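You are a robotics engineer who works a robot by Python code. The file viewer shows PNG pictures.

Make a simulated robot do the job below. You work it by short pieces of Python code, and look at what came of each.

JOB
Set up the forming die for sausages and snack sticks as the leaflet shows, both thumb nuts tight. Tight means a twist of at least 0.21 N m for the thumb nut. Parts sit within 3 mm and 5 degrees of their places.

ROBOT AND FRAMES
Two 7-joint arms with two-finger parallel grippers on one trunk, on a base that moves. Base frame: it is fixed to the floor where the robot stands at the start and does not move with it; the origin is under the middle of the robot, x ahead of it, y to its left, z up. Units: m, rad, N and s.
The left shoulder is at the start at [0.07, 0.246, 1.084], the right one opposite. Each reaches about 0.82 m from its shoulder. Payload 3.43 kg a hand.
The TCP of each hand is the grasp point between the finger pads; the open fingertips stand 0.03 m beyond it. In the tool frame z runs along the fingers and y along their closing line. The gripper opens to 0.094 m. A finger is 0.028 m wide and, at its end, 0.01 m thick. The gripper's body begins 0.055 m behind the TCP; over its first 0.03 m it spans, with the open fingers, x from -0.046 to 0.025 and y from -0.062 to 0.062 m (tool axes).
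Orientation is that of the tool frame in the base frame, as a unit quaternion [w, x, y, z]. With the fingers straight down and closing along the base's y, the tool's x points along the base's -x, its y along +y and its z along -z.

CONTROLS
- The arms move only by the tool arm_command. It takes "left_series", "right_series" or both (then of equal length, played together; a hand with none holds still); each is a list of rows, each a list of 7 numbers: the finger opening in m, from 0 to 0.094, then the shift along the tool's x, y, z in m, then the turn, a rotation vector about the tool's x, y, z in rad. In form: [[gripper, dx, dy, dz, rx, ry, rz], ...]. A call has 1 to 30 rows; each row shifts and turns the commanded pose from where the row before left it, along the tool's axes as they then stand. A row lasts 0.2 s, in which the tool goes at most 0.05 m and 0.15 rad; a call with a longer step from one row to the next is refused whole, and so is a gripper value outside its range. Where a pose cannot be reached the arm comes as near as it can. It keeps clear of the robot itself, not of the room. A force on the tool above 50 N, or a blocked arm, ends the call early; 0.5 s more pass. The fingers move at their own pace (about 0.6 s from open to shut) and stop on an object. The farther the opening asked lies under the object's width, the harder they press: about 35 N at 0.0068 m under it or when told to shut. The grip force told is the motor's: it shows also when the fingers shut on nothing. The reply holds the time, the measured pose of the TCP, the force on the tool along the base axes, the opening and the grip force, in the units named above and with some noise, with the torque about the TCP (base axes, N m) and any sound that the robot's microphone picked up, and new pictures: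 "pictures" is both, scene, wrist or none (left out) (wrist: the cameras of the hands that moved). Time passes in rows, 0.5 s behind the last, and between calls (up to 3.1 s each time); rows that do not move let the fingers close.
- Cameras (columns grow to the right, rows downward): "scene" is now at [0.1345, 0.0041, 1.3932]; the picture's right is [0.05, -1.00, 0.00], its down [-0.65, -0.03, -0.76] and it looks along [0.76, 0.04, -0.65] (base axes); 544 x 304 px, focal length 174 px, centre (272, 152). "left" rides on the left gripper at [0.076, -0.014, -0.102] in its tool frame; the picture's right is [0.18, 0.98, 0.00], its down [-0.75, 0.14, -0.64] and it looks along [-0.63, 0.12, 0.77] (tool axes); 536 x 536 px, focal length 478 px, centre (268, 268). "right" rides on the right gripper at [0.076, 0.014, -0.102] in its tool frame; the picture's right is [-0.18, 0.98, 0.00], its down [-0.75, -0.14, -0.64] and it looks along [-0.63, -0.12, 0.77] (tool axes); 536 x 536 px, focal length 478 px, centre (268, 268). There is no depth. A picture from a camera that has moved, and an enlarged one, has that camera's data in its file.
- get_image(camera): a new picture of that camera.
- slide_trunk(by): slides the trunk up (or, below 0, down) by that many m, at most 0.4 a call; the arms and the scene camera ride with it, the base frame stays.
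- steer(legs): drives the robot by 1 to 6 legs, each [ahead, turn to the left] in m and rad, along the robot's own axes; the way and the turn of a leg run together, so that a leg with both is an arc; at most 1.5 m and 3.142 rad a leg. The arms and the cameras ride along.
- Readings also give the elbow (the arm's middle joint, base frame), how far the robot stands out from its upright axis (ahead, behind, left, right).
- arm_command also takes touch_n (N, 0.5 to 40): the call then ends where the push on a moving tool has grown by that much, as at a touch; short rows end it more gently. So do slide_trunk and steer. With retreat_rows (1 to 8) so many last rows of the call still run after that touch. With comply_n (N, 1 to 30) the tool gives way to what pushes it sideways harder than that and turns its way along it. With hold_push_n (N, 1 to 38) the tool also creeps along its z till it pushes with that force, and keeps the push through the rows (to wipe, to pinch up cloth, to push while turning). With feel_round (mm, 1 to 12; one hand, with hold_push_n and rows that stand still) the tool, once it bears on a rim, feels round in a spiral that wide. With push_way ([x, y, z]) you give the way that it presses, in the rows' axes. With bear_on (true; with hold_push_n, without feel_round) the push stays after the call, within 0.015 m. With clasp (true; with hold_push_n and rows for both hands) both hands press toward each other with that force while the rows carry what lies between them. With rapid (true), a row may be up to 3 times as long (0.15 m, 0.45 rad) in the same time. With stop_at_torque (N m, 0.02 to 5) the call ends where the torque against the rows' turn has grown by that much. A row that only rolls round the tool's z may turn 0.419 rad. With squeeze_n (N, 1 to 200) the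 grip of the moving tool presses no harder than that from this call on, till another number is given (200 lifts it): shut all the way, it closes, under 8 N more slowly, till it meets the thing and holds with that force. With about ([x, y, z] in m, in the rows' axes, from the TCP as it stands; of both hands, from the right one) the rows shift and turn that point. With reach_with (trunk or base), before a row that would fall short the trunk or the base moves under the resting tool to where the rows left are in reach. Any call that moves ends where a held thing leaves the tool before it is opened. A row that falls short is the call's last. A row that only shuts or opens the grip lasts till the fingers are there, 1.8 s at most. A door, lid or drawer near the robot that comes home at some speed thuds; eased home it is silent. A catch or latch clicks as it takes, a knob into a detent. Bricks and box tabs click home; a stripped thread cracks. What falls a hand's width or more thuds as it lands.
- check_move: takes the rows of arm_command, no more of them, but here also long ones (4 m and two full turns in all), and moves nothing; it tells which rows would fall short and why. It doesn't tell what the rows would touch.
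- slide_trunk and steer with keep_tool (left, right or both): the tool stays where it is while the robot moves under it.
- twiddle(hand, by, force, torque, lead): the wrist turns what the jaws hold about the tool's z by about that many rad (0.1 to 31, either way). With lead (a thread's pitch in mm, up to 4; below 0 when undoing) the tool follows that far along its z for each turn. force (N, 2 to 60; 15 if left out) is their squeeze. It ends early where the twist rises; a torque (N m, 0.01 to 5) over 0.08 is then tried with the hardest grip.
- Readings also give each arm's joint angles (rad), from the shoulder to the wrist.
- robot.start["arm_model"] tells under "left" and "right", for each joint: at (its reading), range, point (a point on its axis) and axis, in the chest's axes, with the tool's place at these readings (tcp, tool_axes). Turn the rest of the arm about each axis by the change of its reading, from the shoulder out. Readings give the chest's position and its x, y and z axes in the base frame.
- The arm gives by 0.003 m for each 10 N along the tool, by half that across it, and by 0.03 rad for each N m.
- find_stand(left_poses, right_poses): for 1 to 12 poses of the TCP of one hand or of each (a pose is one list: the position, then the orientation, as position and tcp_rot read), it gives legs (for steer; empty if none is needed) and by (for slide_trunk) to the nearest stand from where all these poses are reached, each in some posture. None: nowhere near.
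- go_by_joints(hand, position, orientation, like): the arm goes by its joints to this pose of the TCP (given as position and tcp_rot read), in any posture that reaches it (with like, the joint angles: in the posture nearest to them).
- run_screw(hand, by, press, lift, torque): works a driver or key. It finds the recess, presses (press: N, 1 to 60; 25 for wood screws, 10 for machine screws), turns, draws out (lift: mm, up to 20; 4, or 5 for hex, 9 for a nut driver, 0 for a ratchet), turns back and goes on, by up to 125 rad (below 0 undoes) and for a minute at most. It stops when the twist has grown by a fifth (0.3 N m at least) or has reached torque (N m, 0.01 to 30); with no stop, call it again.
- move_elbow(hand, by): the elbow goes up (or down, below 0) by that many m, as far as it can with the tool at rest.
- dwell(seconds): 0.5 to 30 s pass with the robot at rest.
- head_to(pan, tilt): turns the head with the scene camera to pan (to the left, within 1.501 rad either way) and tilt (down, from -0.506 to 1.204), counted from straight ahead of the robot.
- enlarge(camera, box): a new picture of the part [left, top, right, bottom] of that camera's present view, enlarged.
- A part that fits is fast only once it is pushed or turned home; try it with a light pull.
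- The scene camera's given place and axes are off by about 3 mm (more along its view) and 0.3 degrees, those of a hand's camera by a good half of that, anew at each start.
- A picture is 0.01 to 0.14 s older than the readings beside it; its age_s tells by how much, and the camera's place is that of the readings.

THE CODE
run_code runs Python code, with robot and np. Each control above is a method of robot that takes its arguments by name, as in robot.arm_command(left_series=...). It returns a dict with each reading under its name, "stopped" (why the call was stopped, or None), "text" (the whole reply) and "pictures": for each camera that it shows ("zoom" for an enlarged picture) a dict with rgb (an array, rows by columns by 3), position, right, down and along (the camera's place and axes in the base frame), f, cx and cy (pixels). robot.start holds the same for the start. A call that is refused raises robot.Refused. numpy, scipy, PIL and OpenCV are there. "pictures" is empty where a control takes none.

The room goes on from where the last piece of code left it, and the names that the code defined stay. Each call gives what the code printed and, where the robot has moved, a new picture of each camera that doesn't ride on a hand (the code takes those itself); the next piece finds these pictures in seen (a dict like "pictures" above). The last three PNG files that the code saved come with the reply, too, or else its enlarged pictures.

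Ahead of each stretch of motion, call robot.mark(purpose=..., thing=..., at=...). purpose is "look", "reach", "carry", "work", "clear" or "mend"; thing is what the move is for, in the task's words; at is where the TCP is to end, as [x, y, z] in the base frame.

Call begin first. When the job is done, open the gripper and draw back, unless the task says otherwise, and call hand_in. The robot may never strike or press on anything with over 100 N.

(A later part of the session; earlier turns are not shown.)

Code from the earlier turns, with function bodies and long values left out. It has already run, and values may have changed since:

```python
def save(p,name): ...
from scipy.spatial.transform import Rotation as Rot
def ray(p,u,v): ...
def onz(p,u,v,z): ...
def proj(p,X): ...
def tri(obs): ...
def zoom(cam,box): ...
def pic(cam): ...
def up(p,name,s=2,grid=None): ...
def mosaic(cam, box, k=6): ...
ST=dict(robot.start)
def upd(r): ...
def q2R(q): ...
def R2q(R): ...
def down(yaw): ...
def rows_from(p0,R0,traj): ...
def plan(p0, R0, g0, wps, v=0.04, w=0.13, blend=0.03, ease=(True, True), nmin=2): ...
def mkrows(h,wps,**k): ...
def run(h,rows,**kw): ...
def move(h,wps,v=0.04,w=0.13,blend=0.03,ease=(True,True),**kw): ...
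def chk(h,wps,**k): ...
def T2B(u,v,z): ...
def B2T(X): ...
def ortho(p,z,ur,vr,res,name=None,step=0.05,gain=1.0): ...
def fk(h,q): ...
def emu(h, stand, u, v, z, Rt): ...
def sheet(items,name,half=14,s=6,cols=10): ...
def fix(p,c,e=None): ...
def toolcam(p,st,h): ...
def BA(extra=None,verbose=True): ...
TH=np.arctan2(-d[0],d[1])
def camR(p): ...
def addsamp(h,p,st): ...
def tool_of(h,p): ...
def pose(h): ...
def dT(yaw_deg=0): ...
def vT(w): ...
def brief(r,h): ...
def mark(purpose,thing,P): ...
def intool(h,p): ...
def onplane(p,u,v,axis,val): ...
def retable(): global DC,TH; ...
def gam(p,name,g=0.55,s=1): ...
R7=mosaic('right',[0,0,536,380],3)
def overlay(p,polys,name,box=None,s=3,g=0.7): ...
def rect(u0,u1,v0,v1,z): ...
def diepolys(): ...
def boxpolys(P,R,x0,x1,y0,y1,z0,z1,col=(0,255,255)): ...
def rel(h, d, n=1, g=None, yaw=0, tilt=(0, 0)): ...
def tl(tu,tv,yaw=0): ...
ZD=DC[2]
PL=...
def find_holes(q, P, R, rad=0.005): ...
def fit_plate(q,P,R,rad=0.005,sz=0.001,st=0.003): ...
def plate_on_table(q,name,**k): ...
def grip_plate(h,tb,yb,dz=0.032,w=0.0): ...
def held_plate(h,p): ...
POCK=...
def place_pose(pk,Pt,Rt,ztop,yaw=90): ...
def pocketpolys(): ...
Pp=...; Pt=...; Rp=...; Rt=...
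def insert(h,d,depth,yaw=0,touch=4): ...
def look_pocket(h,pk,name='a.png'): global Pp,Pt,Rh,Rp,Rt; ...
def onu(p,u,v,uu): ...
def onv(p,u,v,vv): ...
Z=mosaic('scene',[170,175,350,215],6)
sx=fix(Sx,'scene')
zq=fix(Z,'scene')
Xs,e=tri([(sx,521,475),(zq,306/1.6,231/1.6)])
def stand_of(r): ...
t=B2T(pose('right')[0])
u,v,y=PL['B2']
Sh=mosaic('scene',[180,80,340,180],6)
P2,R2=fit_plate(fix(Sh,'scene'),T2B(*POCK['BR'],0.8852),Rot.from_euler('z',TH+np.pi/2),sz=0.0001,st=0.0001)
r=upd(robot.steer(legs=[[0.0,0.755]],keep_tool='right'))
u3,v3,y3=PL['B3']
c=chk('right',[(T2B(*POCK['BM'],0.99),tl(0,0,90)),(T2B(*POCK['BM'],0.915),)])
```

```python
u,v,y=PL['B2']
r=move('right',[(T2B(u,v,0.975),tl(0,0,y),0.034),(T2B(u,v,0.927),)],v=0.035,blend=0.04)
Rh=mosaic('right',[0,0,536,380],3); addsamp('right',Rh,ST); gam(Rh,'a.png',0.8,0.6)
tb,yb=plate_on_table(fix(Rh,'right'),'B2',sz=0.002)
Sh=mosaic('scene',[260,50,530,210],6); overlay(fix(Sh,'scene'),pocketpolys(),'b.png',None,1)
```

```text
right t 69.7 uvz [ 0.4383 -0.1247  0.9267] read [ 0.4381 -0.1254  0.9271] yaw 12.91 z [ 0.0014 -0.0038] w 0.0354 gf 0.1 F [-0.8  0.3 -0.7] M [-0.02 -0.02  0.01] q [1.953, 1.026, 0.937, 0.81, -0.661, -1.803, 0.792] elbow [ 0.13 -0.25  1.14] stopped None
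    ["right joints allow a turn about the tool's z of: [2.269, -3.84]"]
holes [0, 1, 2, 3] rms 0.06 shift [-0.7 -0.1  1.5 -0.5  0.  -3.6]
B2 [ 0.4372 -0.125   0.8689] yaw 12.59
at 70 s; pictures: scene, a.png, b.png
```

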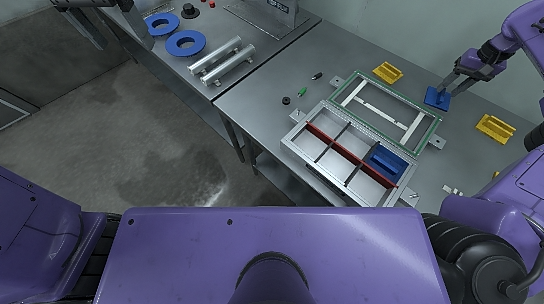

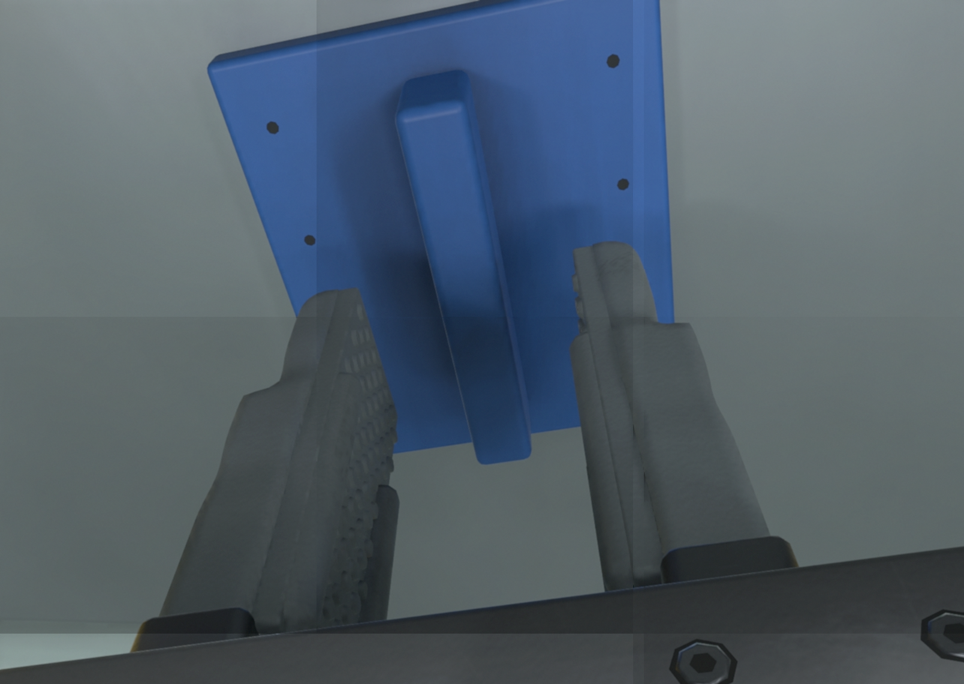

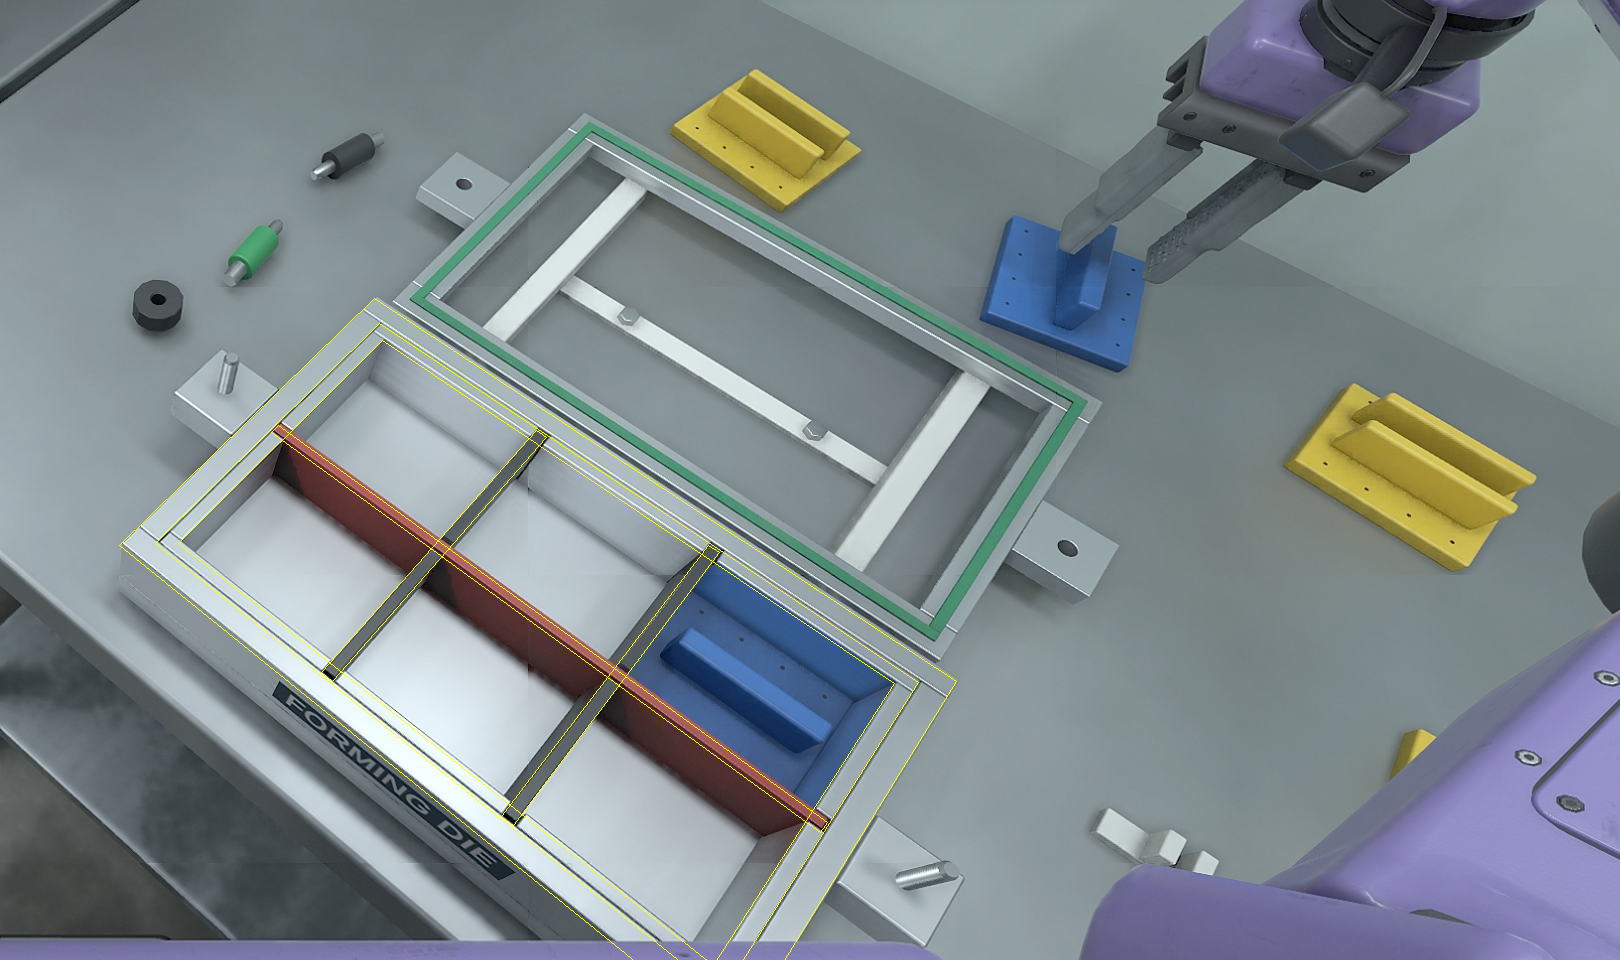

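```python
def carry_plate(h,pk,thing,via=None,zc=0.995,yaw=90):
    global Pt,Rt,Sh
    Rh=mosaic(h,[0,0,536,380],3); Pt,Rt=held_plate(h,Rh)
    P,R=place_pose(pk,Pt,Rt,ZD+0.008+0.006,yaw); t=B2T(pose(h)[0])
    mark('carry',thing,P-[0,0,0.04])
    tp=B2T(P); d=(t-tp)[:2]; d=d/np.linalg.norm(d)
    wp=[(T2B(t[0],t[1],0.965),)]+(via or [])+[([P[0],P[1],zc],R),(P,)]
    c=chk(h,wp)
    if 'every row is in reach' not in c['text']: return None
    return move(h,wp,v=0.035,blend=0.03)
def scene_plate(box,name='b.png',s=2):
    global Sh
    Sh=mosaic('scene',box,6)
    P2,R2=fit_plate(fix(Sh,'scene'),Pp,Rp,sz=0.0003); print('scene says',B2T(P2),vT(R2.apply([1,0,0])))
    overlay(fix(Sh,'scene'),pocketpolys(),name,None,s)
r=grip_plate('right',tb,yb)
if 0.009<r['right_width']<0.0135:
    r=carry_plate('right','BM','second blue plate')
    if r: look_pocket('right','BM'); scene_plate([275,95,425,210])
```

```text
d [-0.0009 -0.0011 -0.0258] -0.3214284660658677
right t 71.2 uvz [ 0.4372 -0.1264  0.9014] read [ 0.4377 -0.1262  0.9002] yaw 12.95 z [ 0.002  -0.0033] w 0.0113 gf 35.3 F [ 0.1 -0.5  0. ] M [ 0.02 -0.01  0.01] q [1.89, 1.049, 0.981, 0.833, -0.709, -1.747, 0.777] elbow [ 0.13 -0.25  1.12] stopped None
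    ['left_mean force: [-0.18, 0.13, 0.05]', 'right_mean force: [0.17, 0.0, -0.26]', "right joints allow a turn about the tool's z of: [2.618, -3.84]"]
holes [0, 1, 2, 3, 5, 7] rms 0.06 shift [-0.2  0.3  0.6 -1.2  1.5  4.7]
in tool [-0.0002  0.0013  0.0326] [-0.0012  0.0015  0.0047]
15 every row is in reach
right t 75.2 uvz [0.0444 0.0017 0.9585] read [0.0455 0.0011 0.9591] yaw 89.80 z [0.002  0.0078] w 0.0113 gf 35.4 F [ 0.6 -0.3 -0.6] M [ 0.02 -0.02 -0.07] q [2.269, 1.337, 1.091, 2.417, -0.696, -1.93, 0.85] elbow [ 0.09 -0.33  1.13] stopped None
    ["right joints allow a turn about the tool's z of: [2.443, -3.84]"]
holes [0, 1, 2, 3, 5, 7] rms 0.11 shift [-0.2  0.4  0.6  0.9  2.1  4.2]
in tool [-0.0002  0.0014  0.0326] [0.0009 0.0021 0.0042]
plate [0.0431 0.0022 0.9259] long axis [0.0076 1.     0.0057] normal [-0.0029 -0.0057  1.    ]
holes [1, 3, 5, 6, 7] rms 0.11 shift [ 3.2  1.  -0.  -0.1  0.4  3.1]
scene says [0.0465 0.002  0.9259] [0.0045 1.     0.0058]
at 75 s; pictures: scene, a.png, b.png
```

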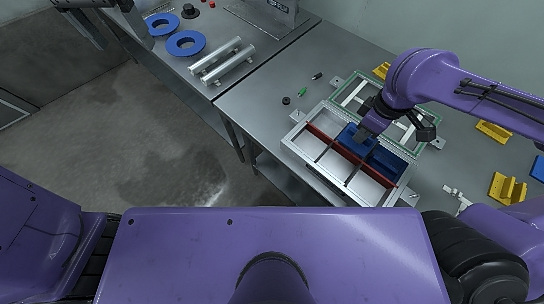

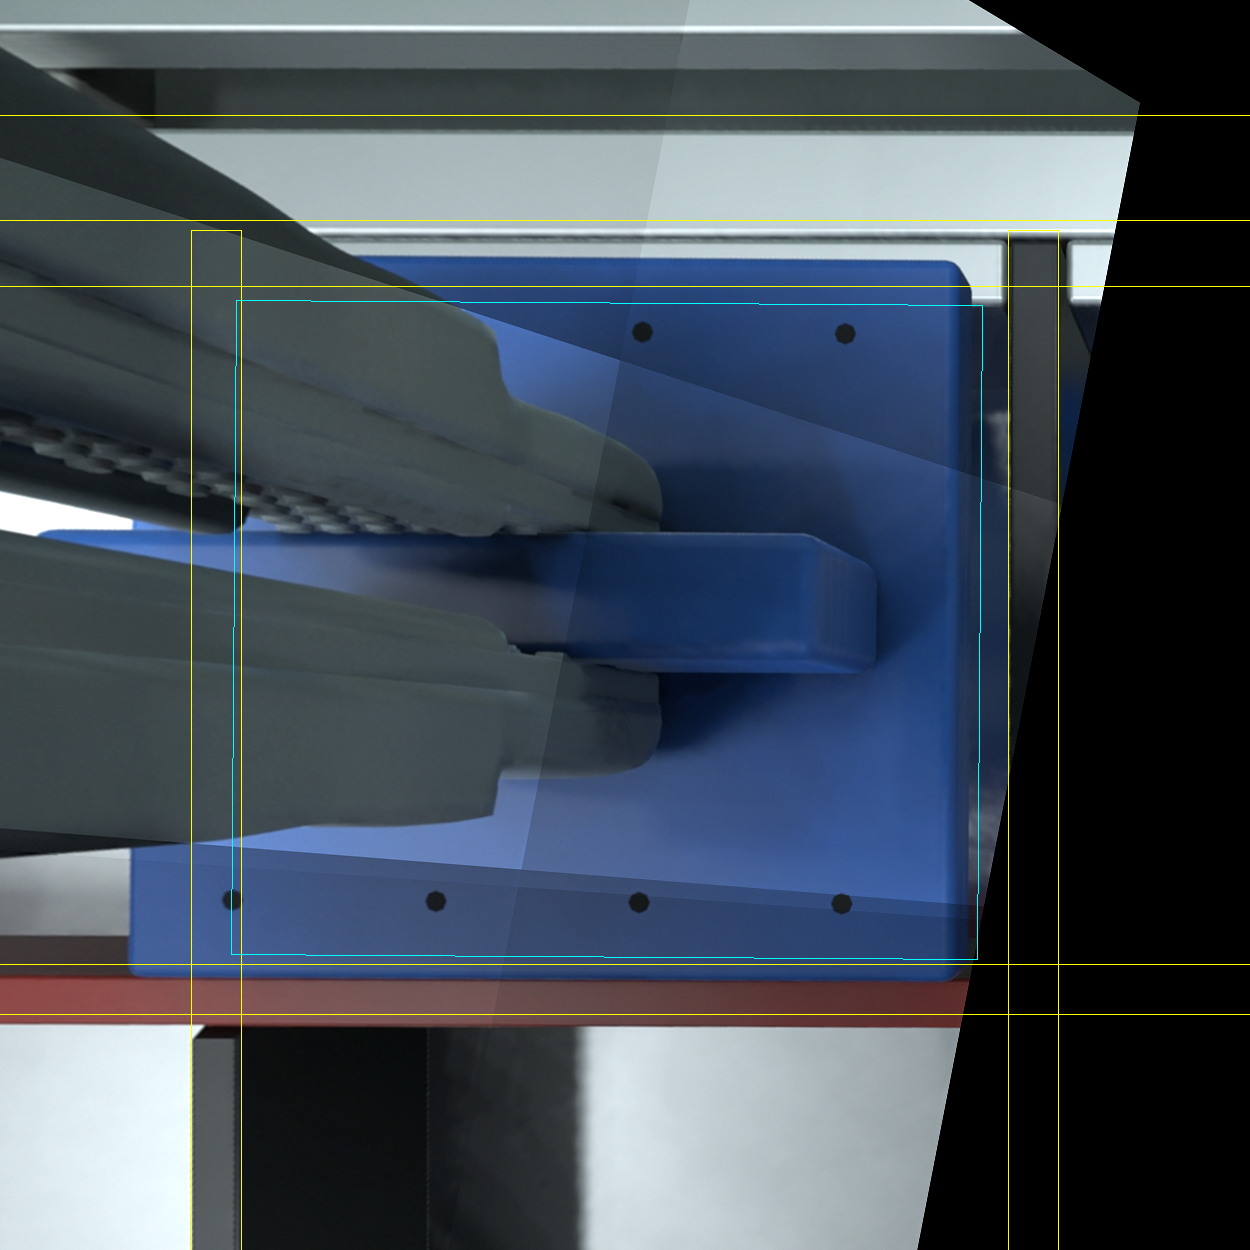

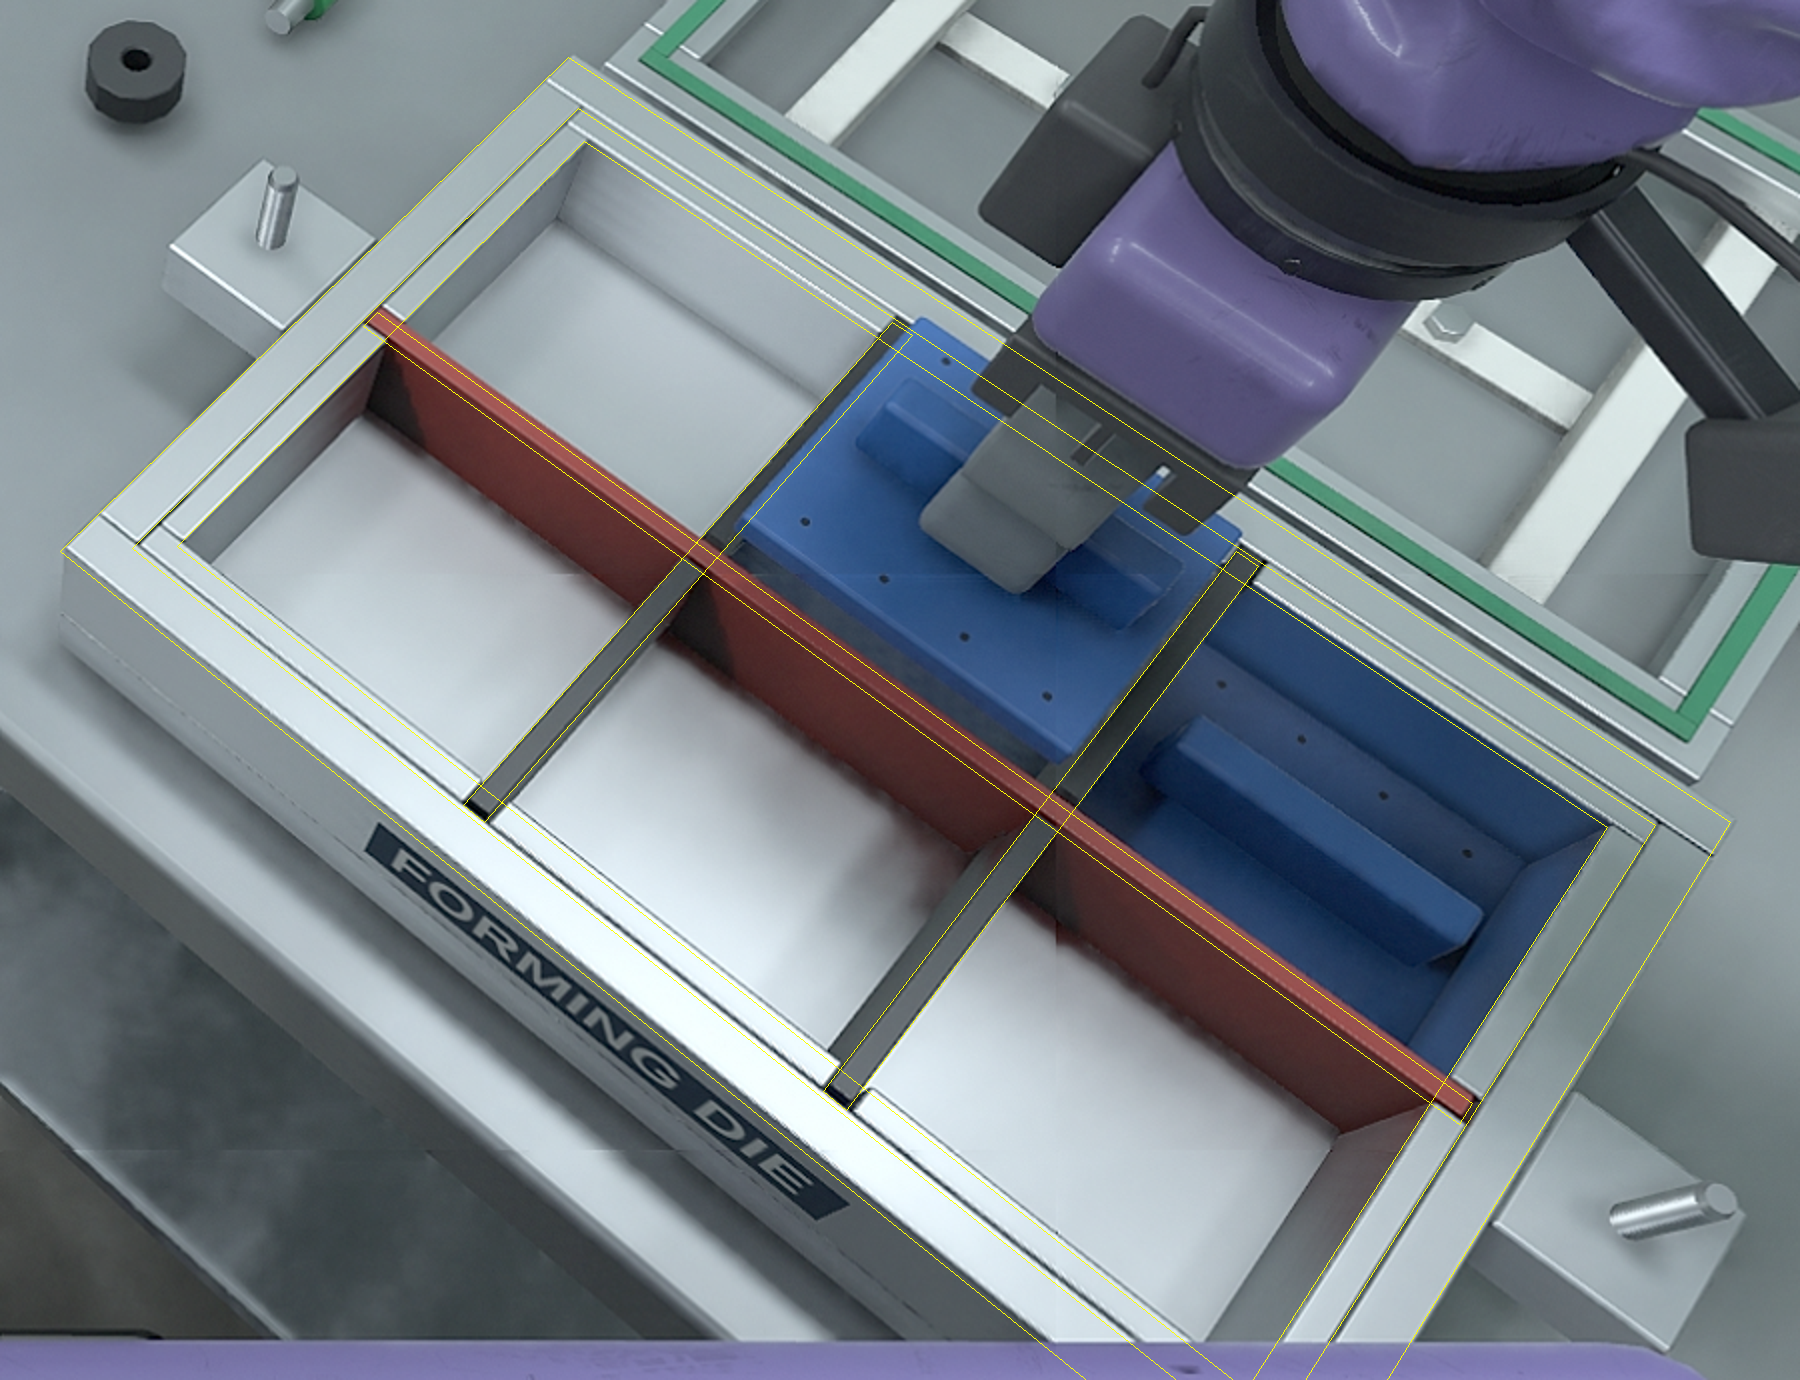

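```python
r=insert('right',(-0.0013,-0.0022),0.9259-0.8855,yaw=0.3,touch=6)
Sh=mosaic('scene',[275,95,425,210],6); up(Sh,'a.png',1.3)
```

```text
right t 78.2 uvz [ 0.0428 -0.0015  0.919 ] read [ 0.0443 -0.0012  0.9186] yaw 90.28 z [0.0022 0.0067] w 0.0113 gf 35.1 F [ 0.  -0.5 -0.7] M [-0.07 -0.03  0.03] q [2.189, 1.353, 1.03, 2.449, -0.867, -1.826, 0.801] elbow [ 0.09 -0.34  1.12] stopped stopped in row 11 (right hand): the force on the tool changed by as much as was asked; the commanded pose now lies on the row's line, as far along as the tool got
    ["right joints allow a turn about the tool's z of: [2.269, -3.84]", "stopped in row 11 (right hand): the force on the tool changed by as much as was asked; the commanded pose now lies on the row's line, as far along as the tool got"]
went down 0.039486014148639614 of 0.04039999999999999
at 78 s; pictures: scene, a.png
```

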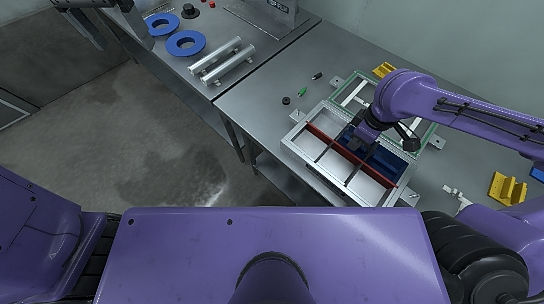

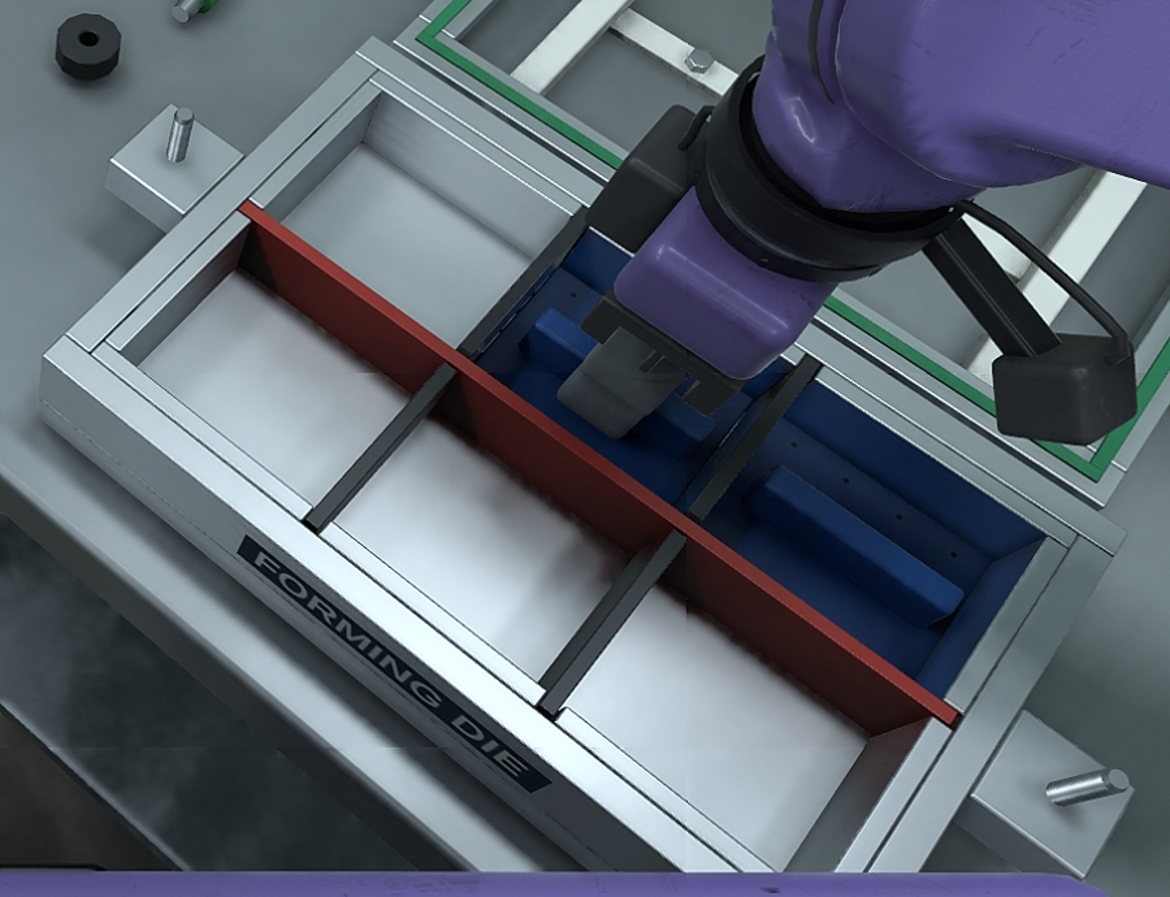

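```python
t=B2T(pose('right')[0])
mark('clear','second blue plate',T2B(t[0],t[1],0.99))
r=run('right',[[0.034,0,0,0,0,0,0]])
u,v,y=PL['B3']
mark('reach','third blue plate',T2B(u,v,0.90))
wp=[(T2B(t[0],t[1],0.995),),(T2B(0.38,-0.30,0.98),tl(0,0,25)),(T2B(u,v,0.96),tl(0,0,y)),(T2B(u,v,0.927),)]
c=chk('right',wp)
if 'every row is in reach' in c['text']:
    r=move('right',wp,v=0.04,blend=0.05)
    Rh=mosaic('right',[0,0,536,380],3); addsamp('right',Rh,ST); gam(Rh,'a.png',0.8,0.6)
    tb,yb=plate_on_table(fix(Rh,'right'),'B3',sz=0.002)
    Sh=mosaic('scene',[275,95,425,210],6); up(Sh,'b.png',1.3)
```

```text
right t 78.7 uvz [ 0.0429 -0.0014  0.9188] read [ 0.0445 -0.0013  0.9185] yaw 90.28 z [0.0022 0.0062] w 0.0344 gf 0.1 F [ 0.5 -0.4  0.4] M [0.01 0.02 0.  ] q [2.189, 1.353, 1.03, 2.449, -0.869, -1.826, 0.803] elbow [ 0.09 -0.34  1.12] stopped None
    ['left_mean force: [0.23, 0.01, 0.27]', 'right_mean force: [-0.51, 0.42, 0.42]', "right joints allow a turn about the tool's z of: [2.269, -3.84]"]
21 every row is in reach
right t 83.5 uvz [ 0.3822 -0.4805  0.9281] read [ 0.381  -0.481   0.9281] yaw -1.78 z [-0.0033 -0.0024] w 0.0344 gf 0.1 F [ 0.1 -0.3  0.6] M [0.01 0.02 0.01] q [2.36, 1.559, 0.927, 0.592, -1.004, -2.044, 0.487] elbow [ 0.06 -0.37  1.09] stopped None
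    ["right joints allow a turn about the tool's z of: [2.443, -3.491]"]
holes [0, 1, 2, 3] rms 0.07 shift [-0.7  0.7  1.1 -0.2  0.1 -3.3]
B3 [ 0.38   -0.4814  0.8686] yaw -2.09
at 83 s; pictures: scene, a.png, b.png
```

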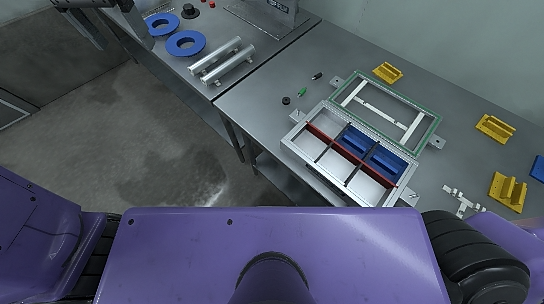

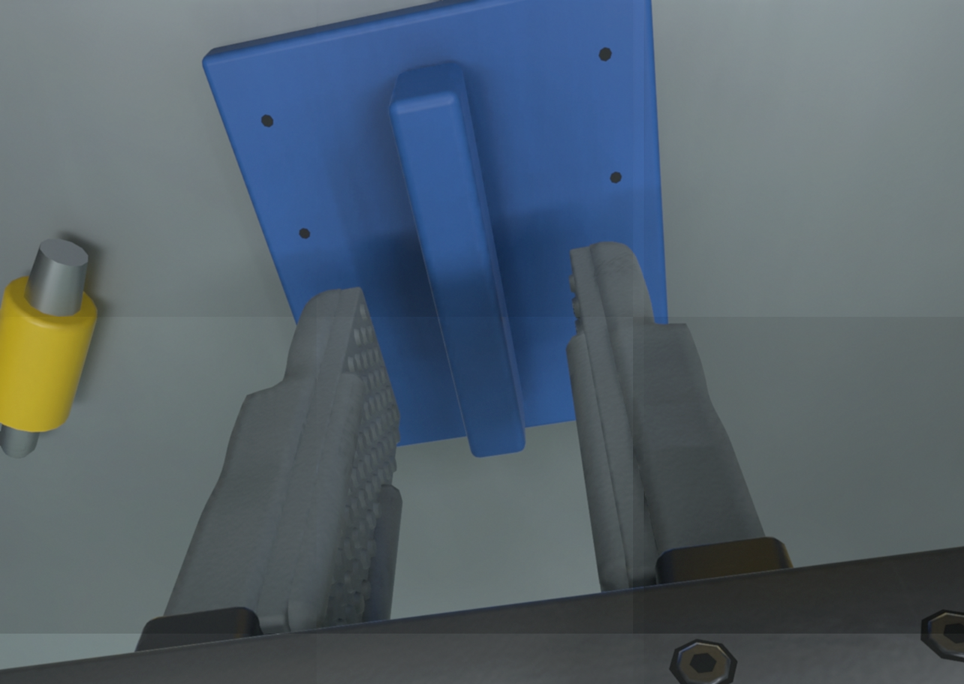

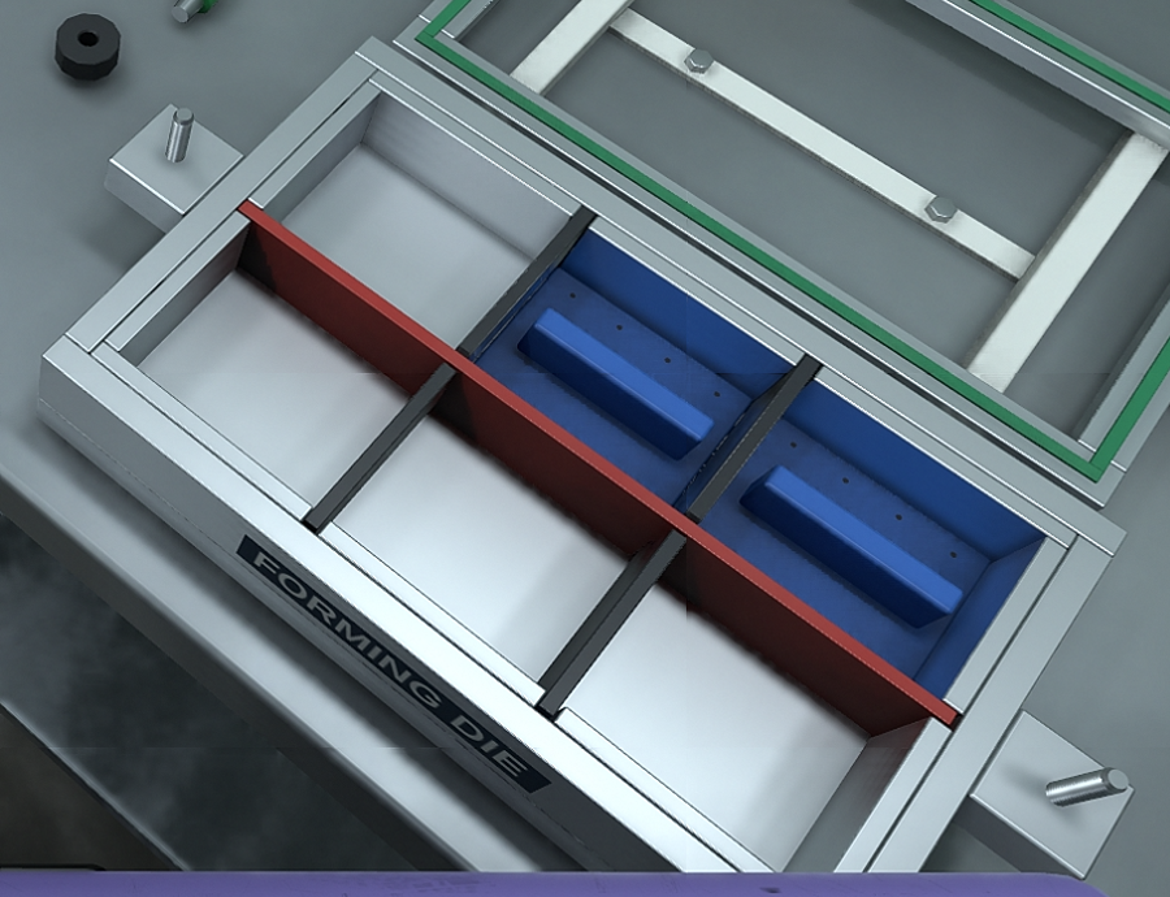

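```python
_pp=place_pose
BIAS=np.array([-0.0007,-0.0015,0])
def place_pose(pk,Pt,Rt,ztop,yaw=90):
    P,R=_pp(pk,Pt,Rt,ztop,yaw); return P+Rot.from_euler('z',TH).apply(BIAS),R
r=grip_plate('right',tb,yb)
if 0.009<r['right_width']<0.0135:
    r=carry_plate('right','BL','third blue plate',via=[(T2B(0.37,-0.3,0.985),tl(0,0,22))])
    if r: look_pocket('right','BL'); scene_plate([275,85,385,175])
```

```text
d [-0.0021 -0.0018 -0.0275] -0.31246118045463334
right t 84.9 uvz [ 0.3807 -0.4824  0.8996] read [ 0.3804 -0.4811  0.8981] yaw -1.83 z [-0.0029 -0.0014] w 0.0114 gf 35.3 F [0.2 0.6 0.4] M [ 0.07 -0.01 -0.02] q [2.311, 1.585, 0.874, 0.613, -0.983, -1.939, 0.44] elbow [ 0.06 -0.38  1.08] stopped None
    ['left_mean force: [-0.1, -0.09, 0.1]', 'right_mean force: [-0.09, 0.26, -0.07]', "right joints allow a turn about the tool's z of: [2.443, -3.316]"]
holes [0, 1, 2, 3, 5, 7] rms 0.07 shift [ 0.4  0.4 -1.8  1.9 -2.4 -2.5]
in tool [0.0004 0.0014 0.0302] [ 0.0019 -0.0024 -0.0025]
22 every row is in reach
right t 90.5 uvz [0.0428 0.0977 0.9549] read [0.0422 0.0985 0.9551] yaw 90.08 z [ 0.0012 -0.0013] w 0.0114 gf 34.6 F [ 0.1  0.5 -1.4] M [ 0.04 -0.03  0.  ] q [2.171, 0.925, 1.126, 2.155, -0.728, -1.712, 0.826] elbow [ 0.12 -0.23  1.19] stopped None
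    ["right joints allow a turn about the tool's z of: [3.491, -4.538]"]
holes [0, 1, 2, 3, 5, 7] rms 0.14 shift [ 0.5  0.4 -1.8  2.3 -2.   1.8]
in tool [0.0005 0.0014 0.0302] [ 0.0023 -0.002   0.0018]
plate [0.0415 0.0972 0.9247] long axis [0.0004 1.     0.0007] normal [-0.0035 -0.0007  1.    ]
holes [0, 1, 2, 3, 5, 6, 7] rms 0.25 shift [ 2.1  1.2  0.  -0.8  0.2  1.9]
scene says [0.0439 0.0975 0.9248] [-0.0015  1.      0.    ]
at 90 s; pictures: scene, a.png, b.png
```

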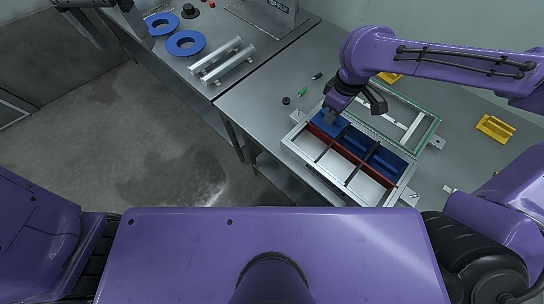

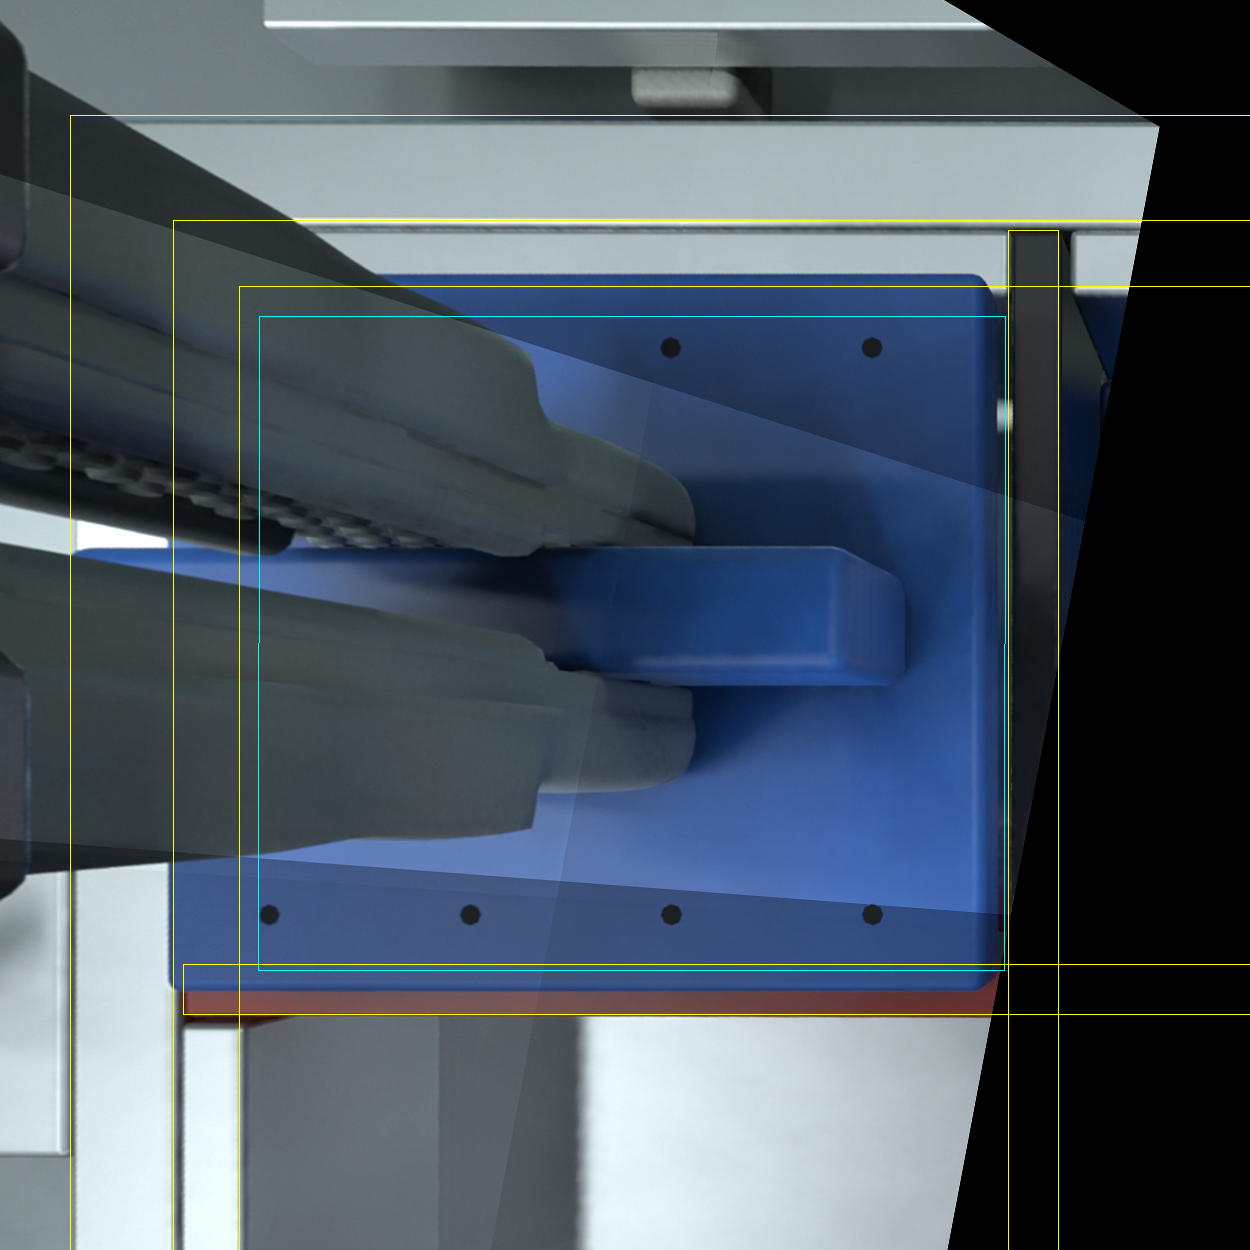

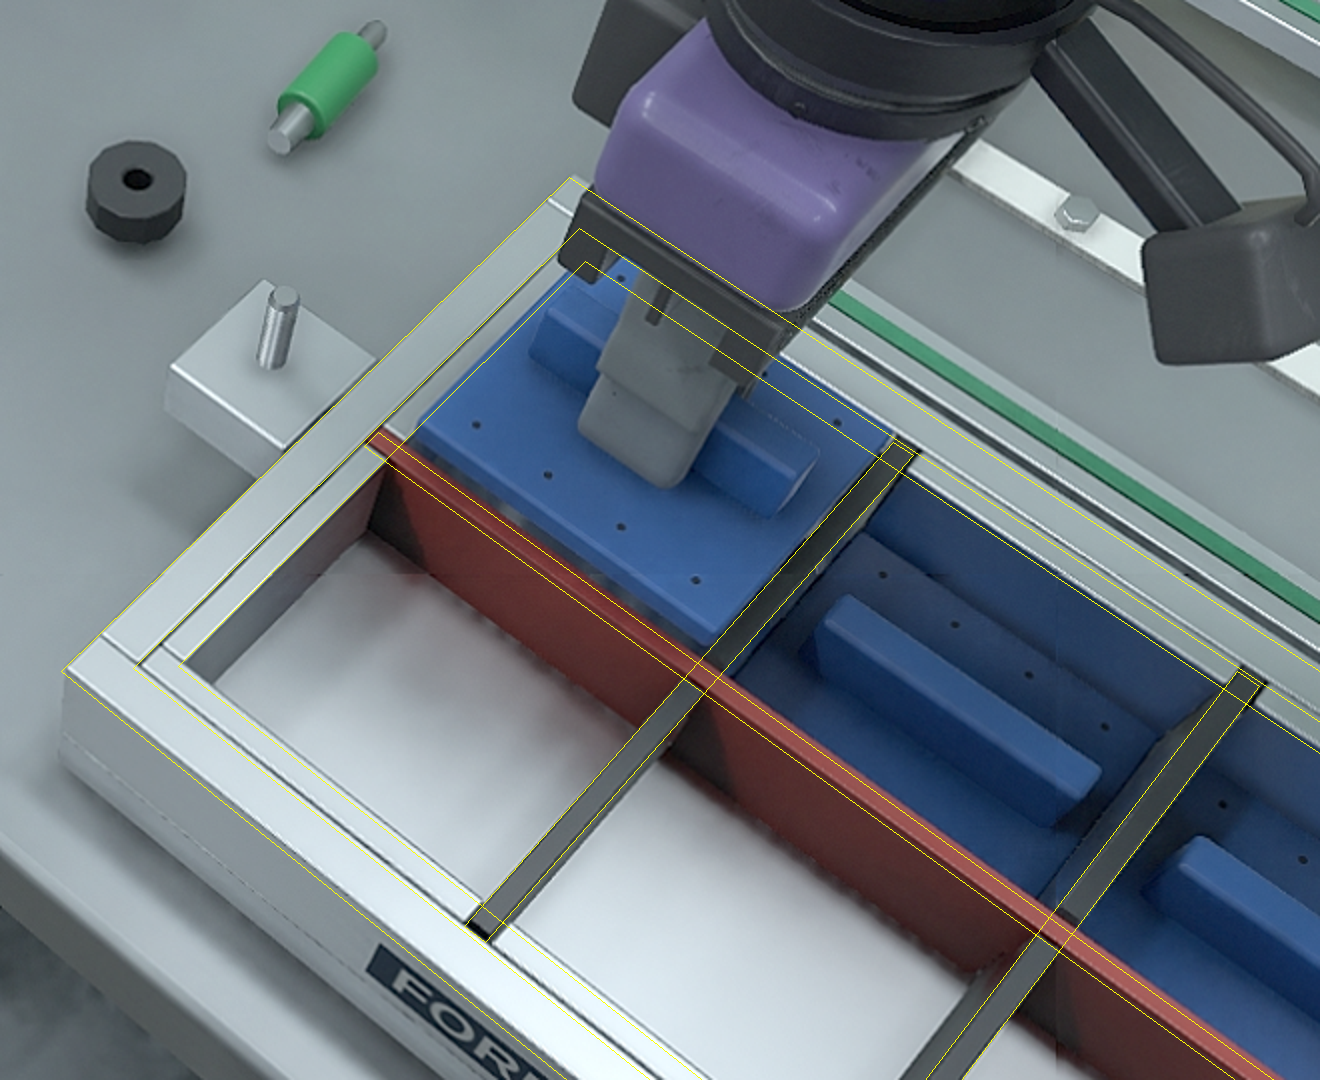

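```python
r=insert('right',(0.0016,0.0004),0.9247-0.8855,touch=6)
Sh=mosaic('scene',[275,95,425,210],6); up(Sh,'a.png',1.3)
```

```text
right t 93.5 uvz [0.0438 0.0976 0.917 ] read [0.045  0.0975 0.9157] yaw 90.01 z [-0.0003 -0.0047] w 0.0114 gf 35.1 F [ 1.  -0.6  0.5] M [-0.04  0.01  0.03] q [2.077, 0.925, 1.103, 2.166, -0.86, -1.635, 0.812] elbow [ 0.12 -0.22  1.17] stopped stopped in row 11 (right hand): the force on the tool changed by as much as was asked; the commanded pose now lies on the row's line, as far along as the tool got
    ["right joints allow a turn about the tool's z of: [3.665, -4.538]", "stopped in row 11 (right hand): the force on the tool changed by as much as was asked; the commanded pose now lies on the row's line, as far along as the tool got"]
went down 0.03797937288149711 of 0.03920000000000001
at 94 s; pictures: scene, a.png
```

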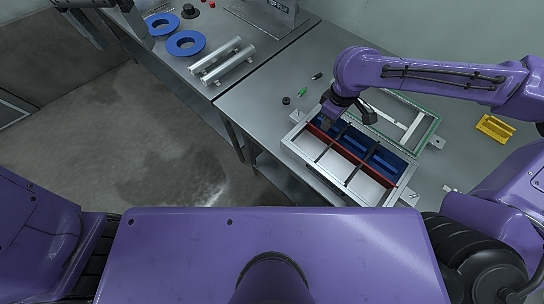

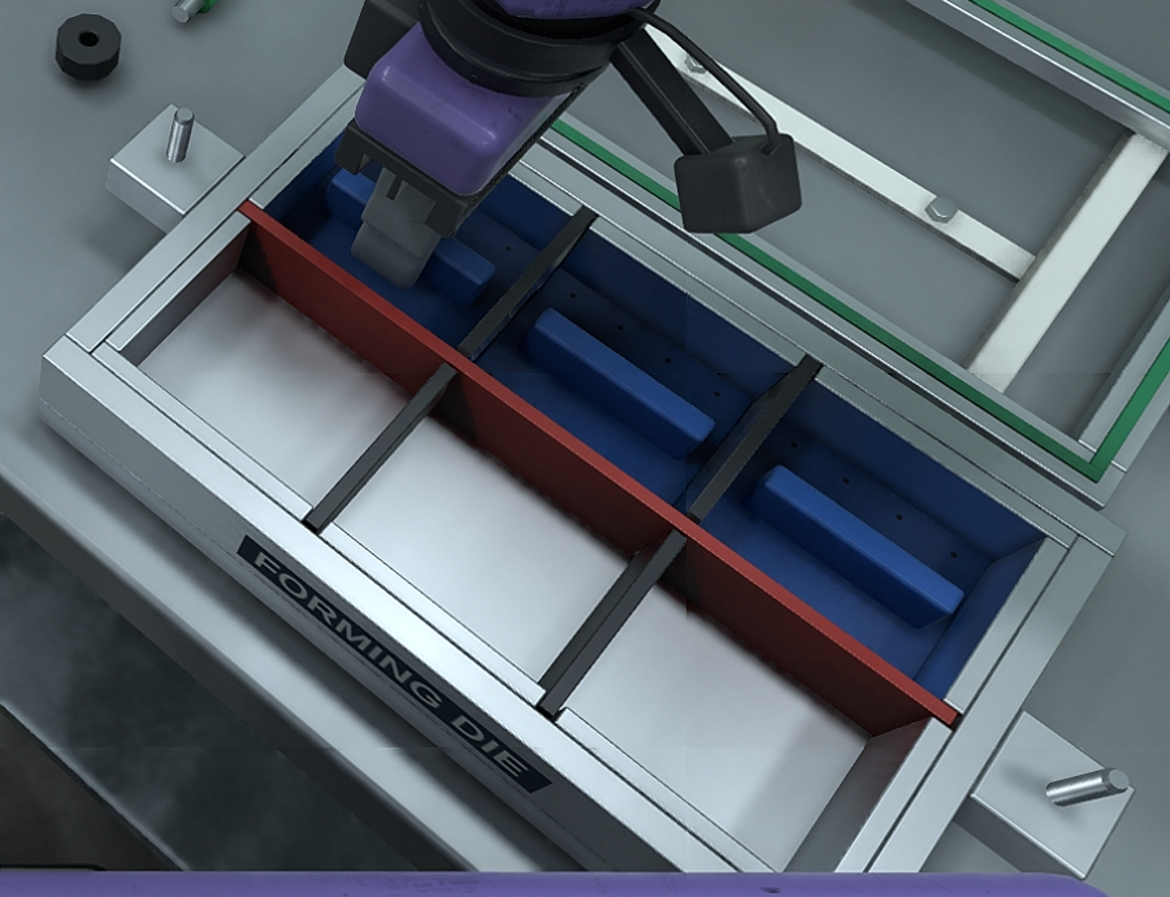

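```python
t7=intool('right',R7)
print(np.array([onplane(t7,*x,0,0.0137) for x in [(972,569),(937,569),(570,633),(627,612),(1000,745),(1040,925)]]))
t=B2T(pose('right')[0])
mark('clear','third blue plate',T2B(t[0],t[1],0.99))
r=run('right',[[0.034,0,0,0,0,0,0]])
u,v,y=PL['Y2']
mark('reach','yellow plate',T2B(u,v,0.90))
wp=[(T2B(t[0],t[1],0.995),),(T2B(u,v,0.97),tl(0,0,y),0.056),(T2B(u,v,0.927),)]
c=chk('right',wp)
if 'every row is in reach' in c['text']:
    r=move('right',wp,v=0.04,blend=0.04)
    Rh=mosaic('right',[0,0,536,380],3); addsamp('right',Rh,ST); gam(Rh,'a.png',0.8,0.6)
    tb,yb=plate_on_table(fix(Rh,'right'),'Y2',sz=0.002)
    Sh=mosaic('scene',[275,95,425,210],6); up(Sh,'b.png',1.3)
```

```text
[[ 0.0137  0.0188  0.0008]
 [ 0.0137  0.0159  0.0018]
 [ 0.0137 -0.0162  0.0012]
 [ 0.0137 -0.0112  0.0031]
 [ 0.0137  0.0187 -0.0233]
 [ 0.0137  0.0192 -0.0415]]
right t 94.1 uvz [0.0439 0.0977 0.9169] read [0.0451 0.0974 0.9156] yaw 90.01 z [-0.0005 -0.0051] w 0.0342 gf 0.2 F [ 0.8 -0.6 -0.3] M [ 0.01 -0.   -0.01] q [2.077, 0.925, 1.103, 2.166, -0.859, -1.635, 0.812] elbow [ 0.12 -0.22  1.17] stopped None
    ['left_mean force: [-0.19, 0.27, -0.06]', 'right_mean force: [0.1, -0.52, 0.55]', "right joints allow a turn about the tool's z of: [3.665, -4.538]"]
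20 every row is in reach
right t 98.6 uvz [ 0.4369 -0.3157  0.9256] read [ 0.436  -0.3164  0.9235] yaw 84.10 z [-0.0045  0.0054] w 0.0563 gf 0.1 F [-0.1  0.5 -1. ] M [ 0.    0.03 -0.02] q [2.032, 1.307, 0.955, 0.695, -0.756, -1.892, -0.768] elbow [ 0.1  -0.32  1.11] stopped None
    ["right joints allow a turn about the tool's z of: [3.84, -2.269]"]
holes [0, 1, 2, 3, 4, 6, 7] rms 1.15 shift [-0.5 -0.6  1.9  1.1  0.  -5.1]
Y2 [ 0.435  -0.3146  0.8694] yaw 84.11
at 99 s; pictures: scene, a.png, b.png
```

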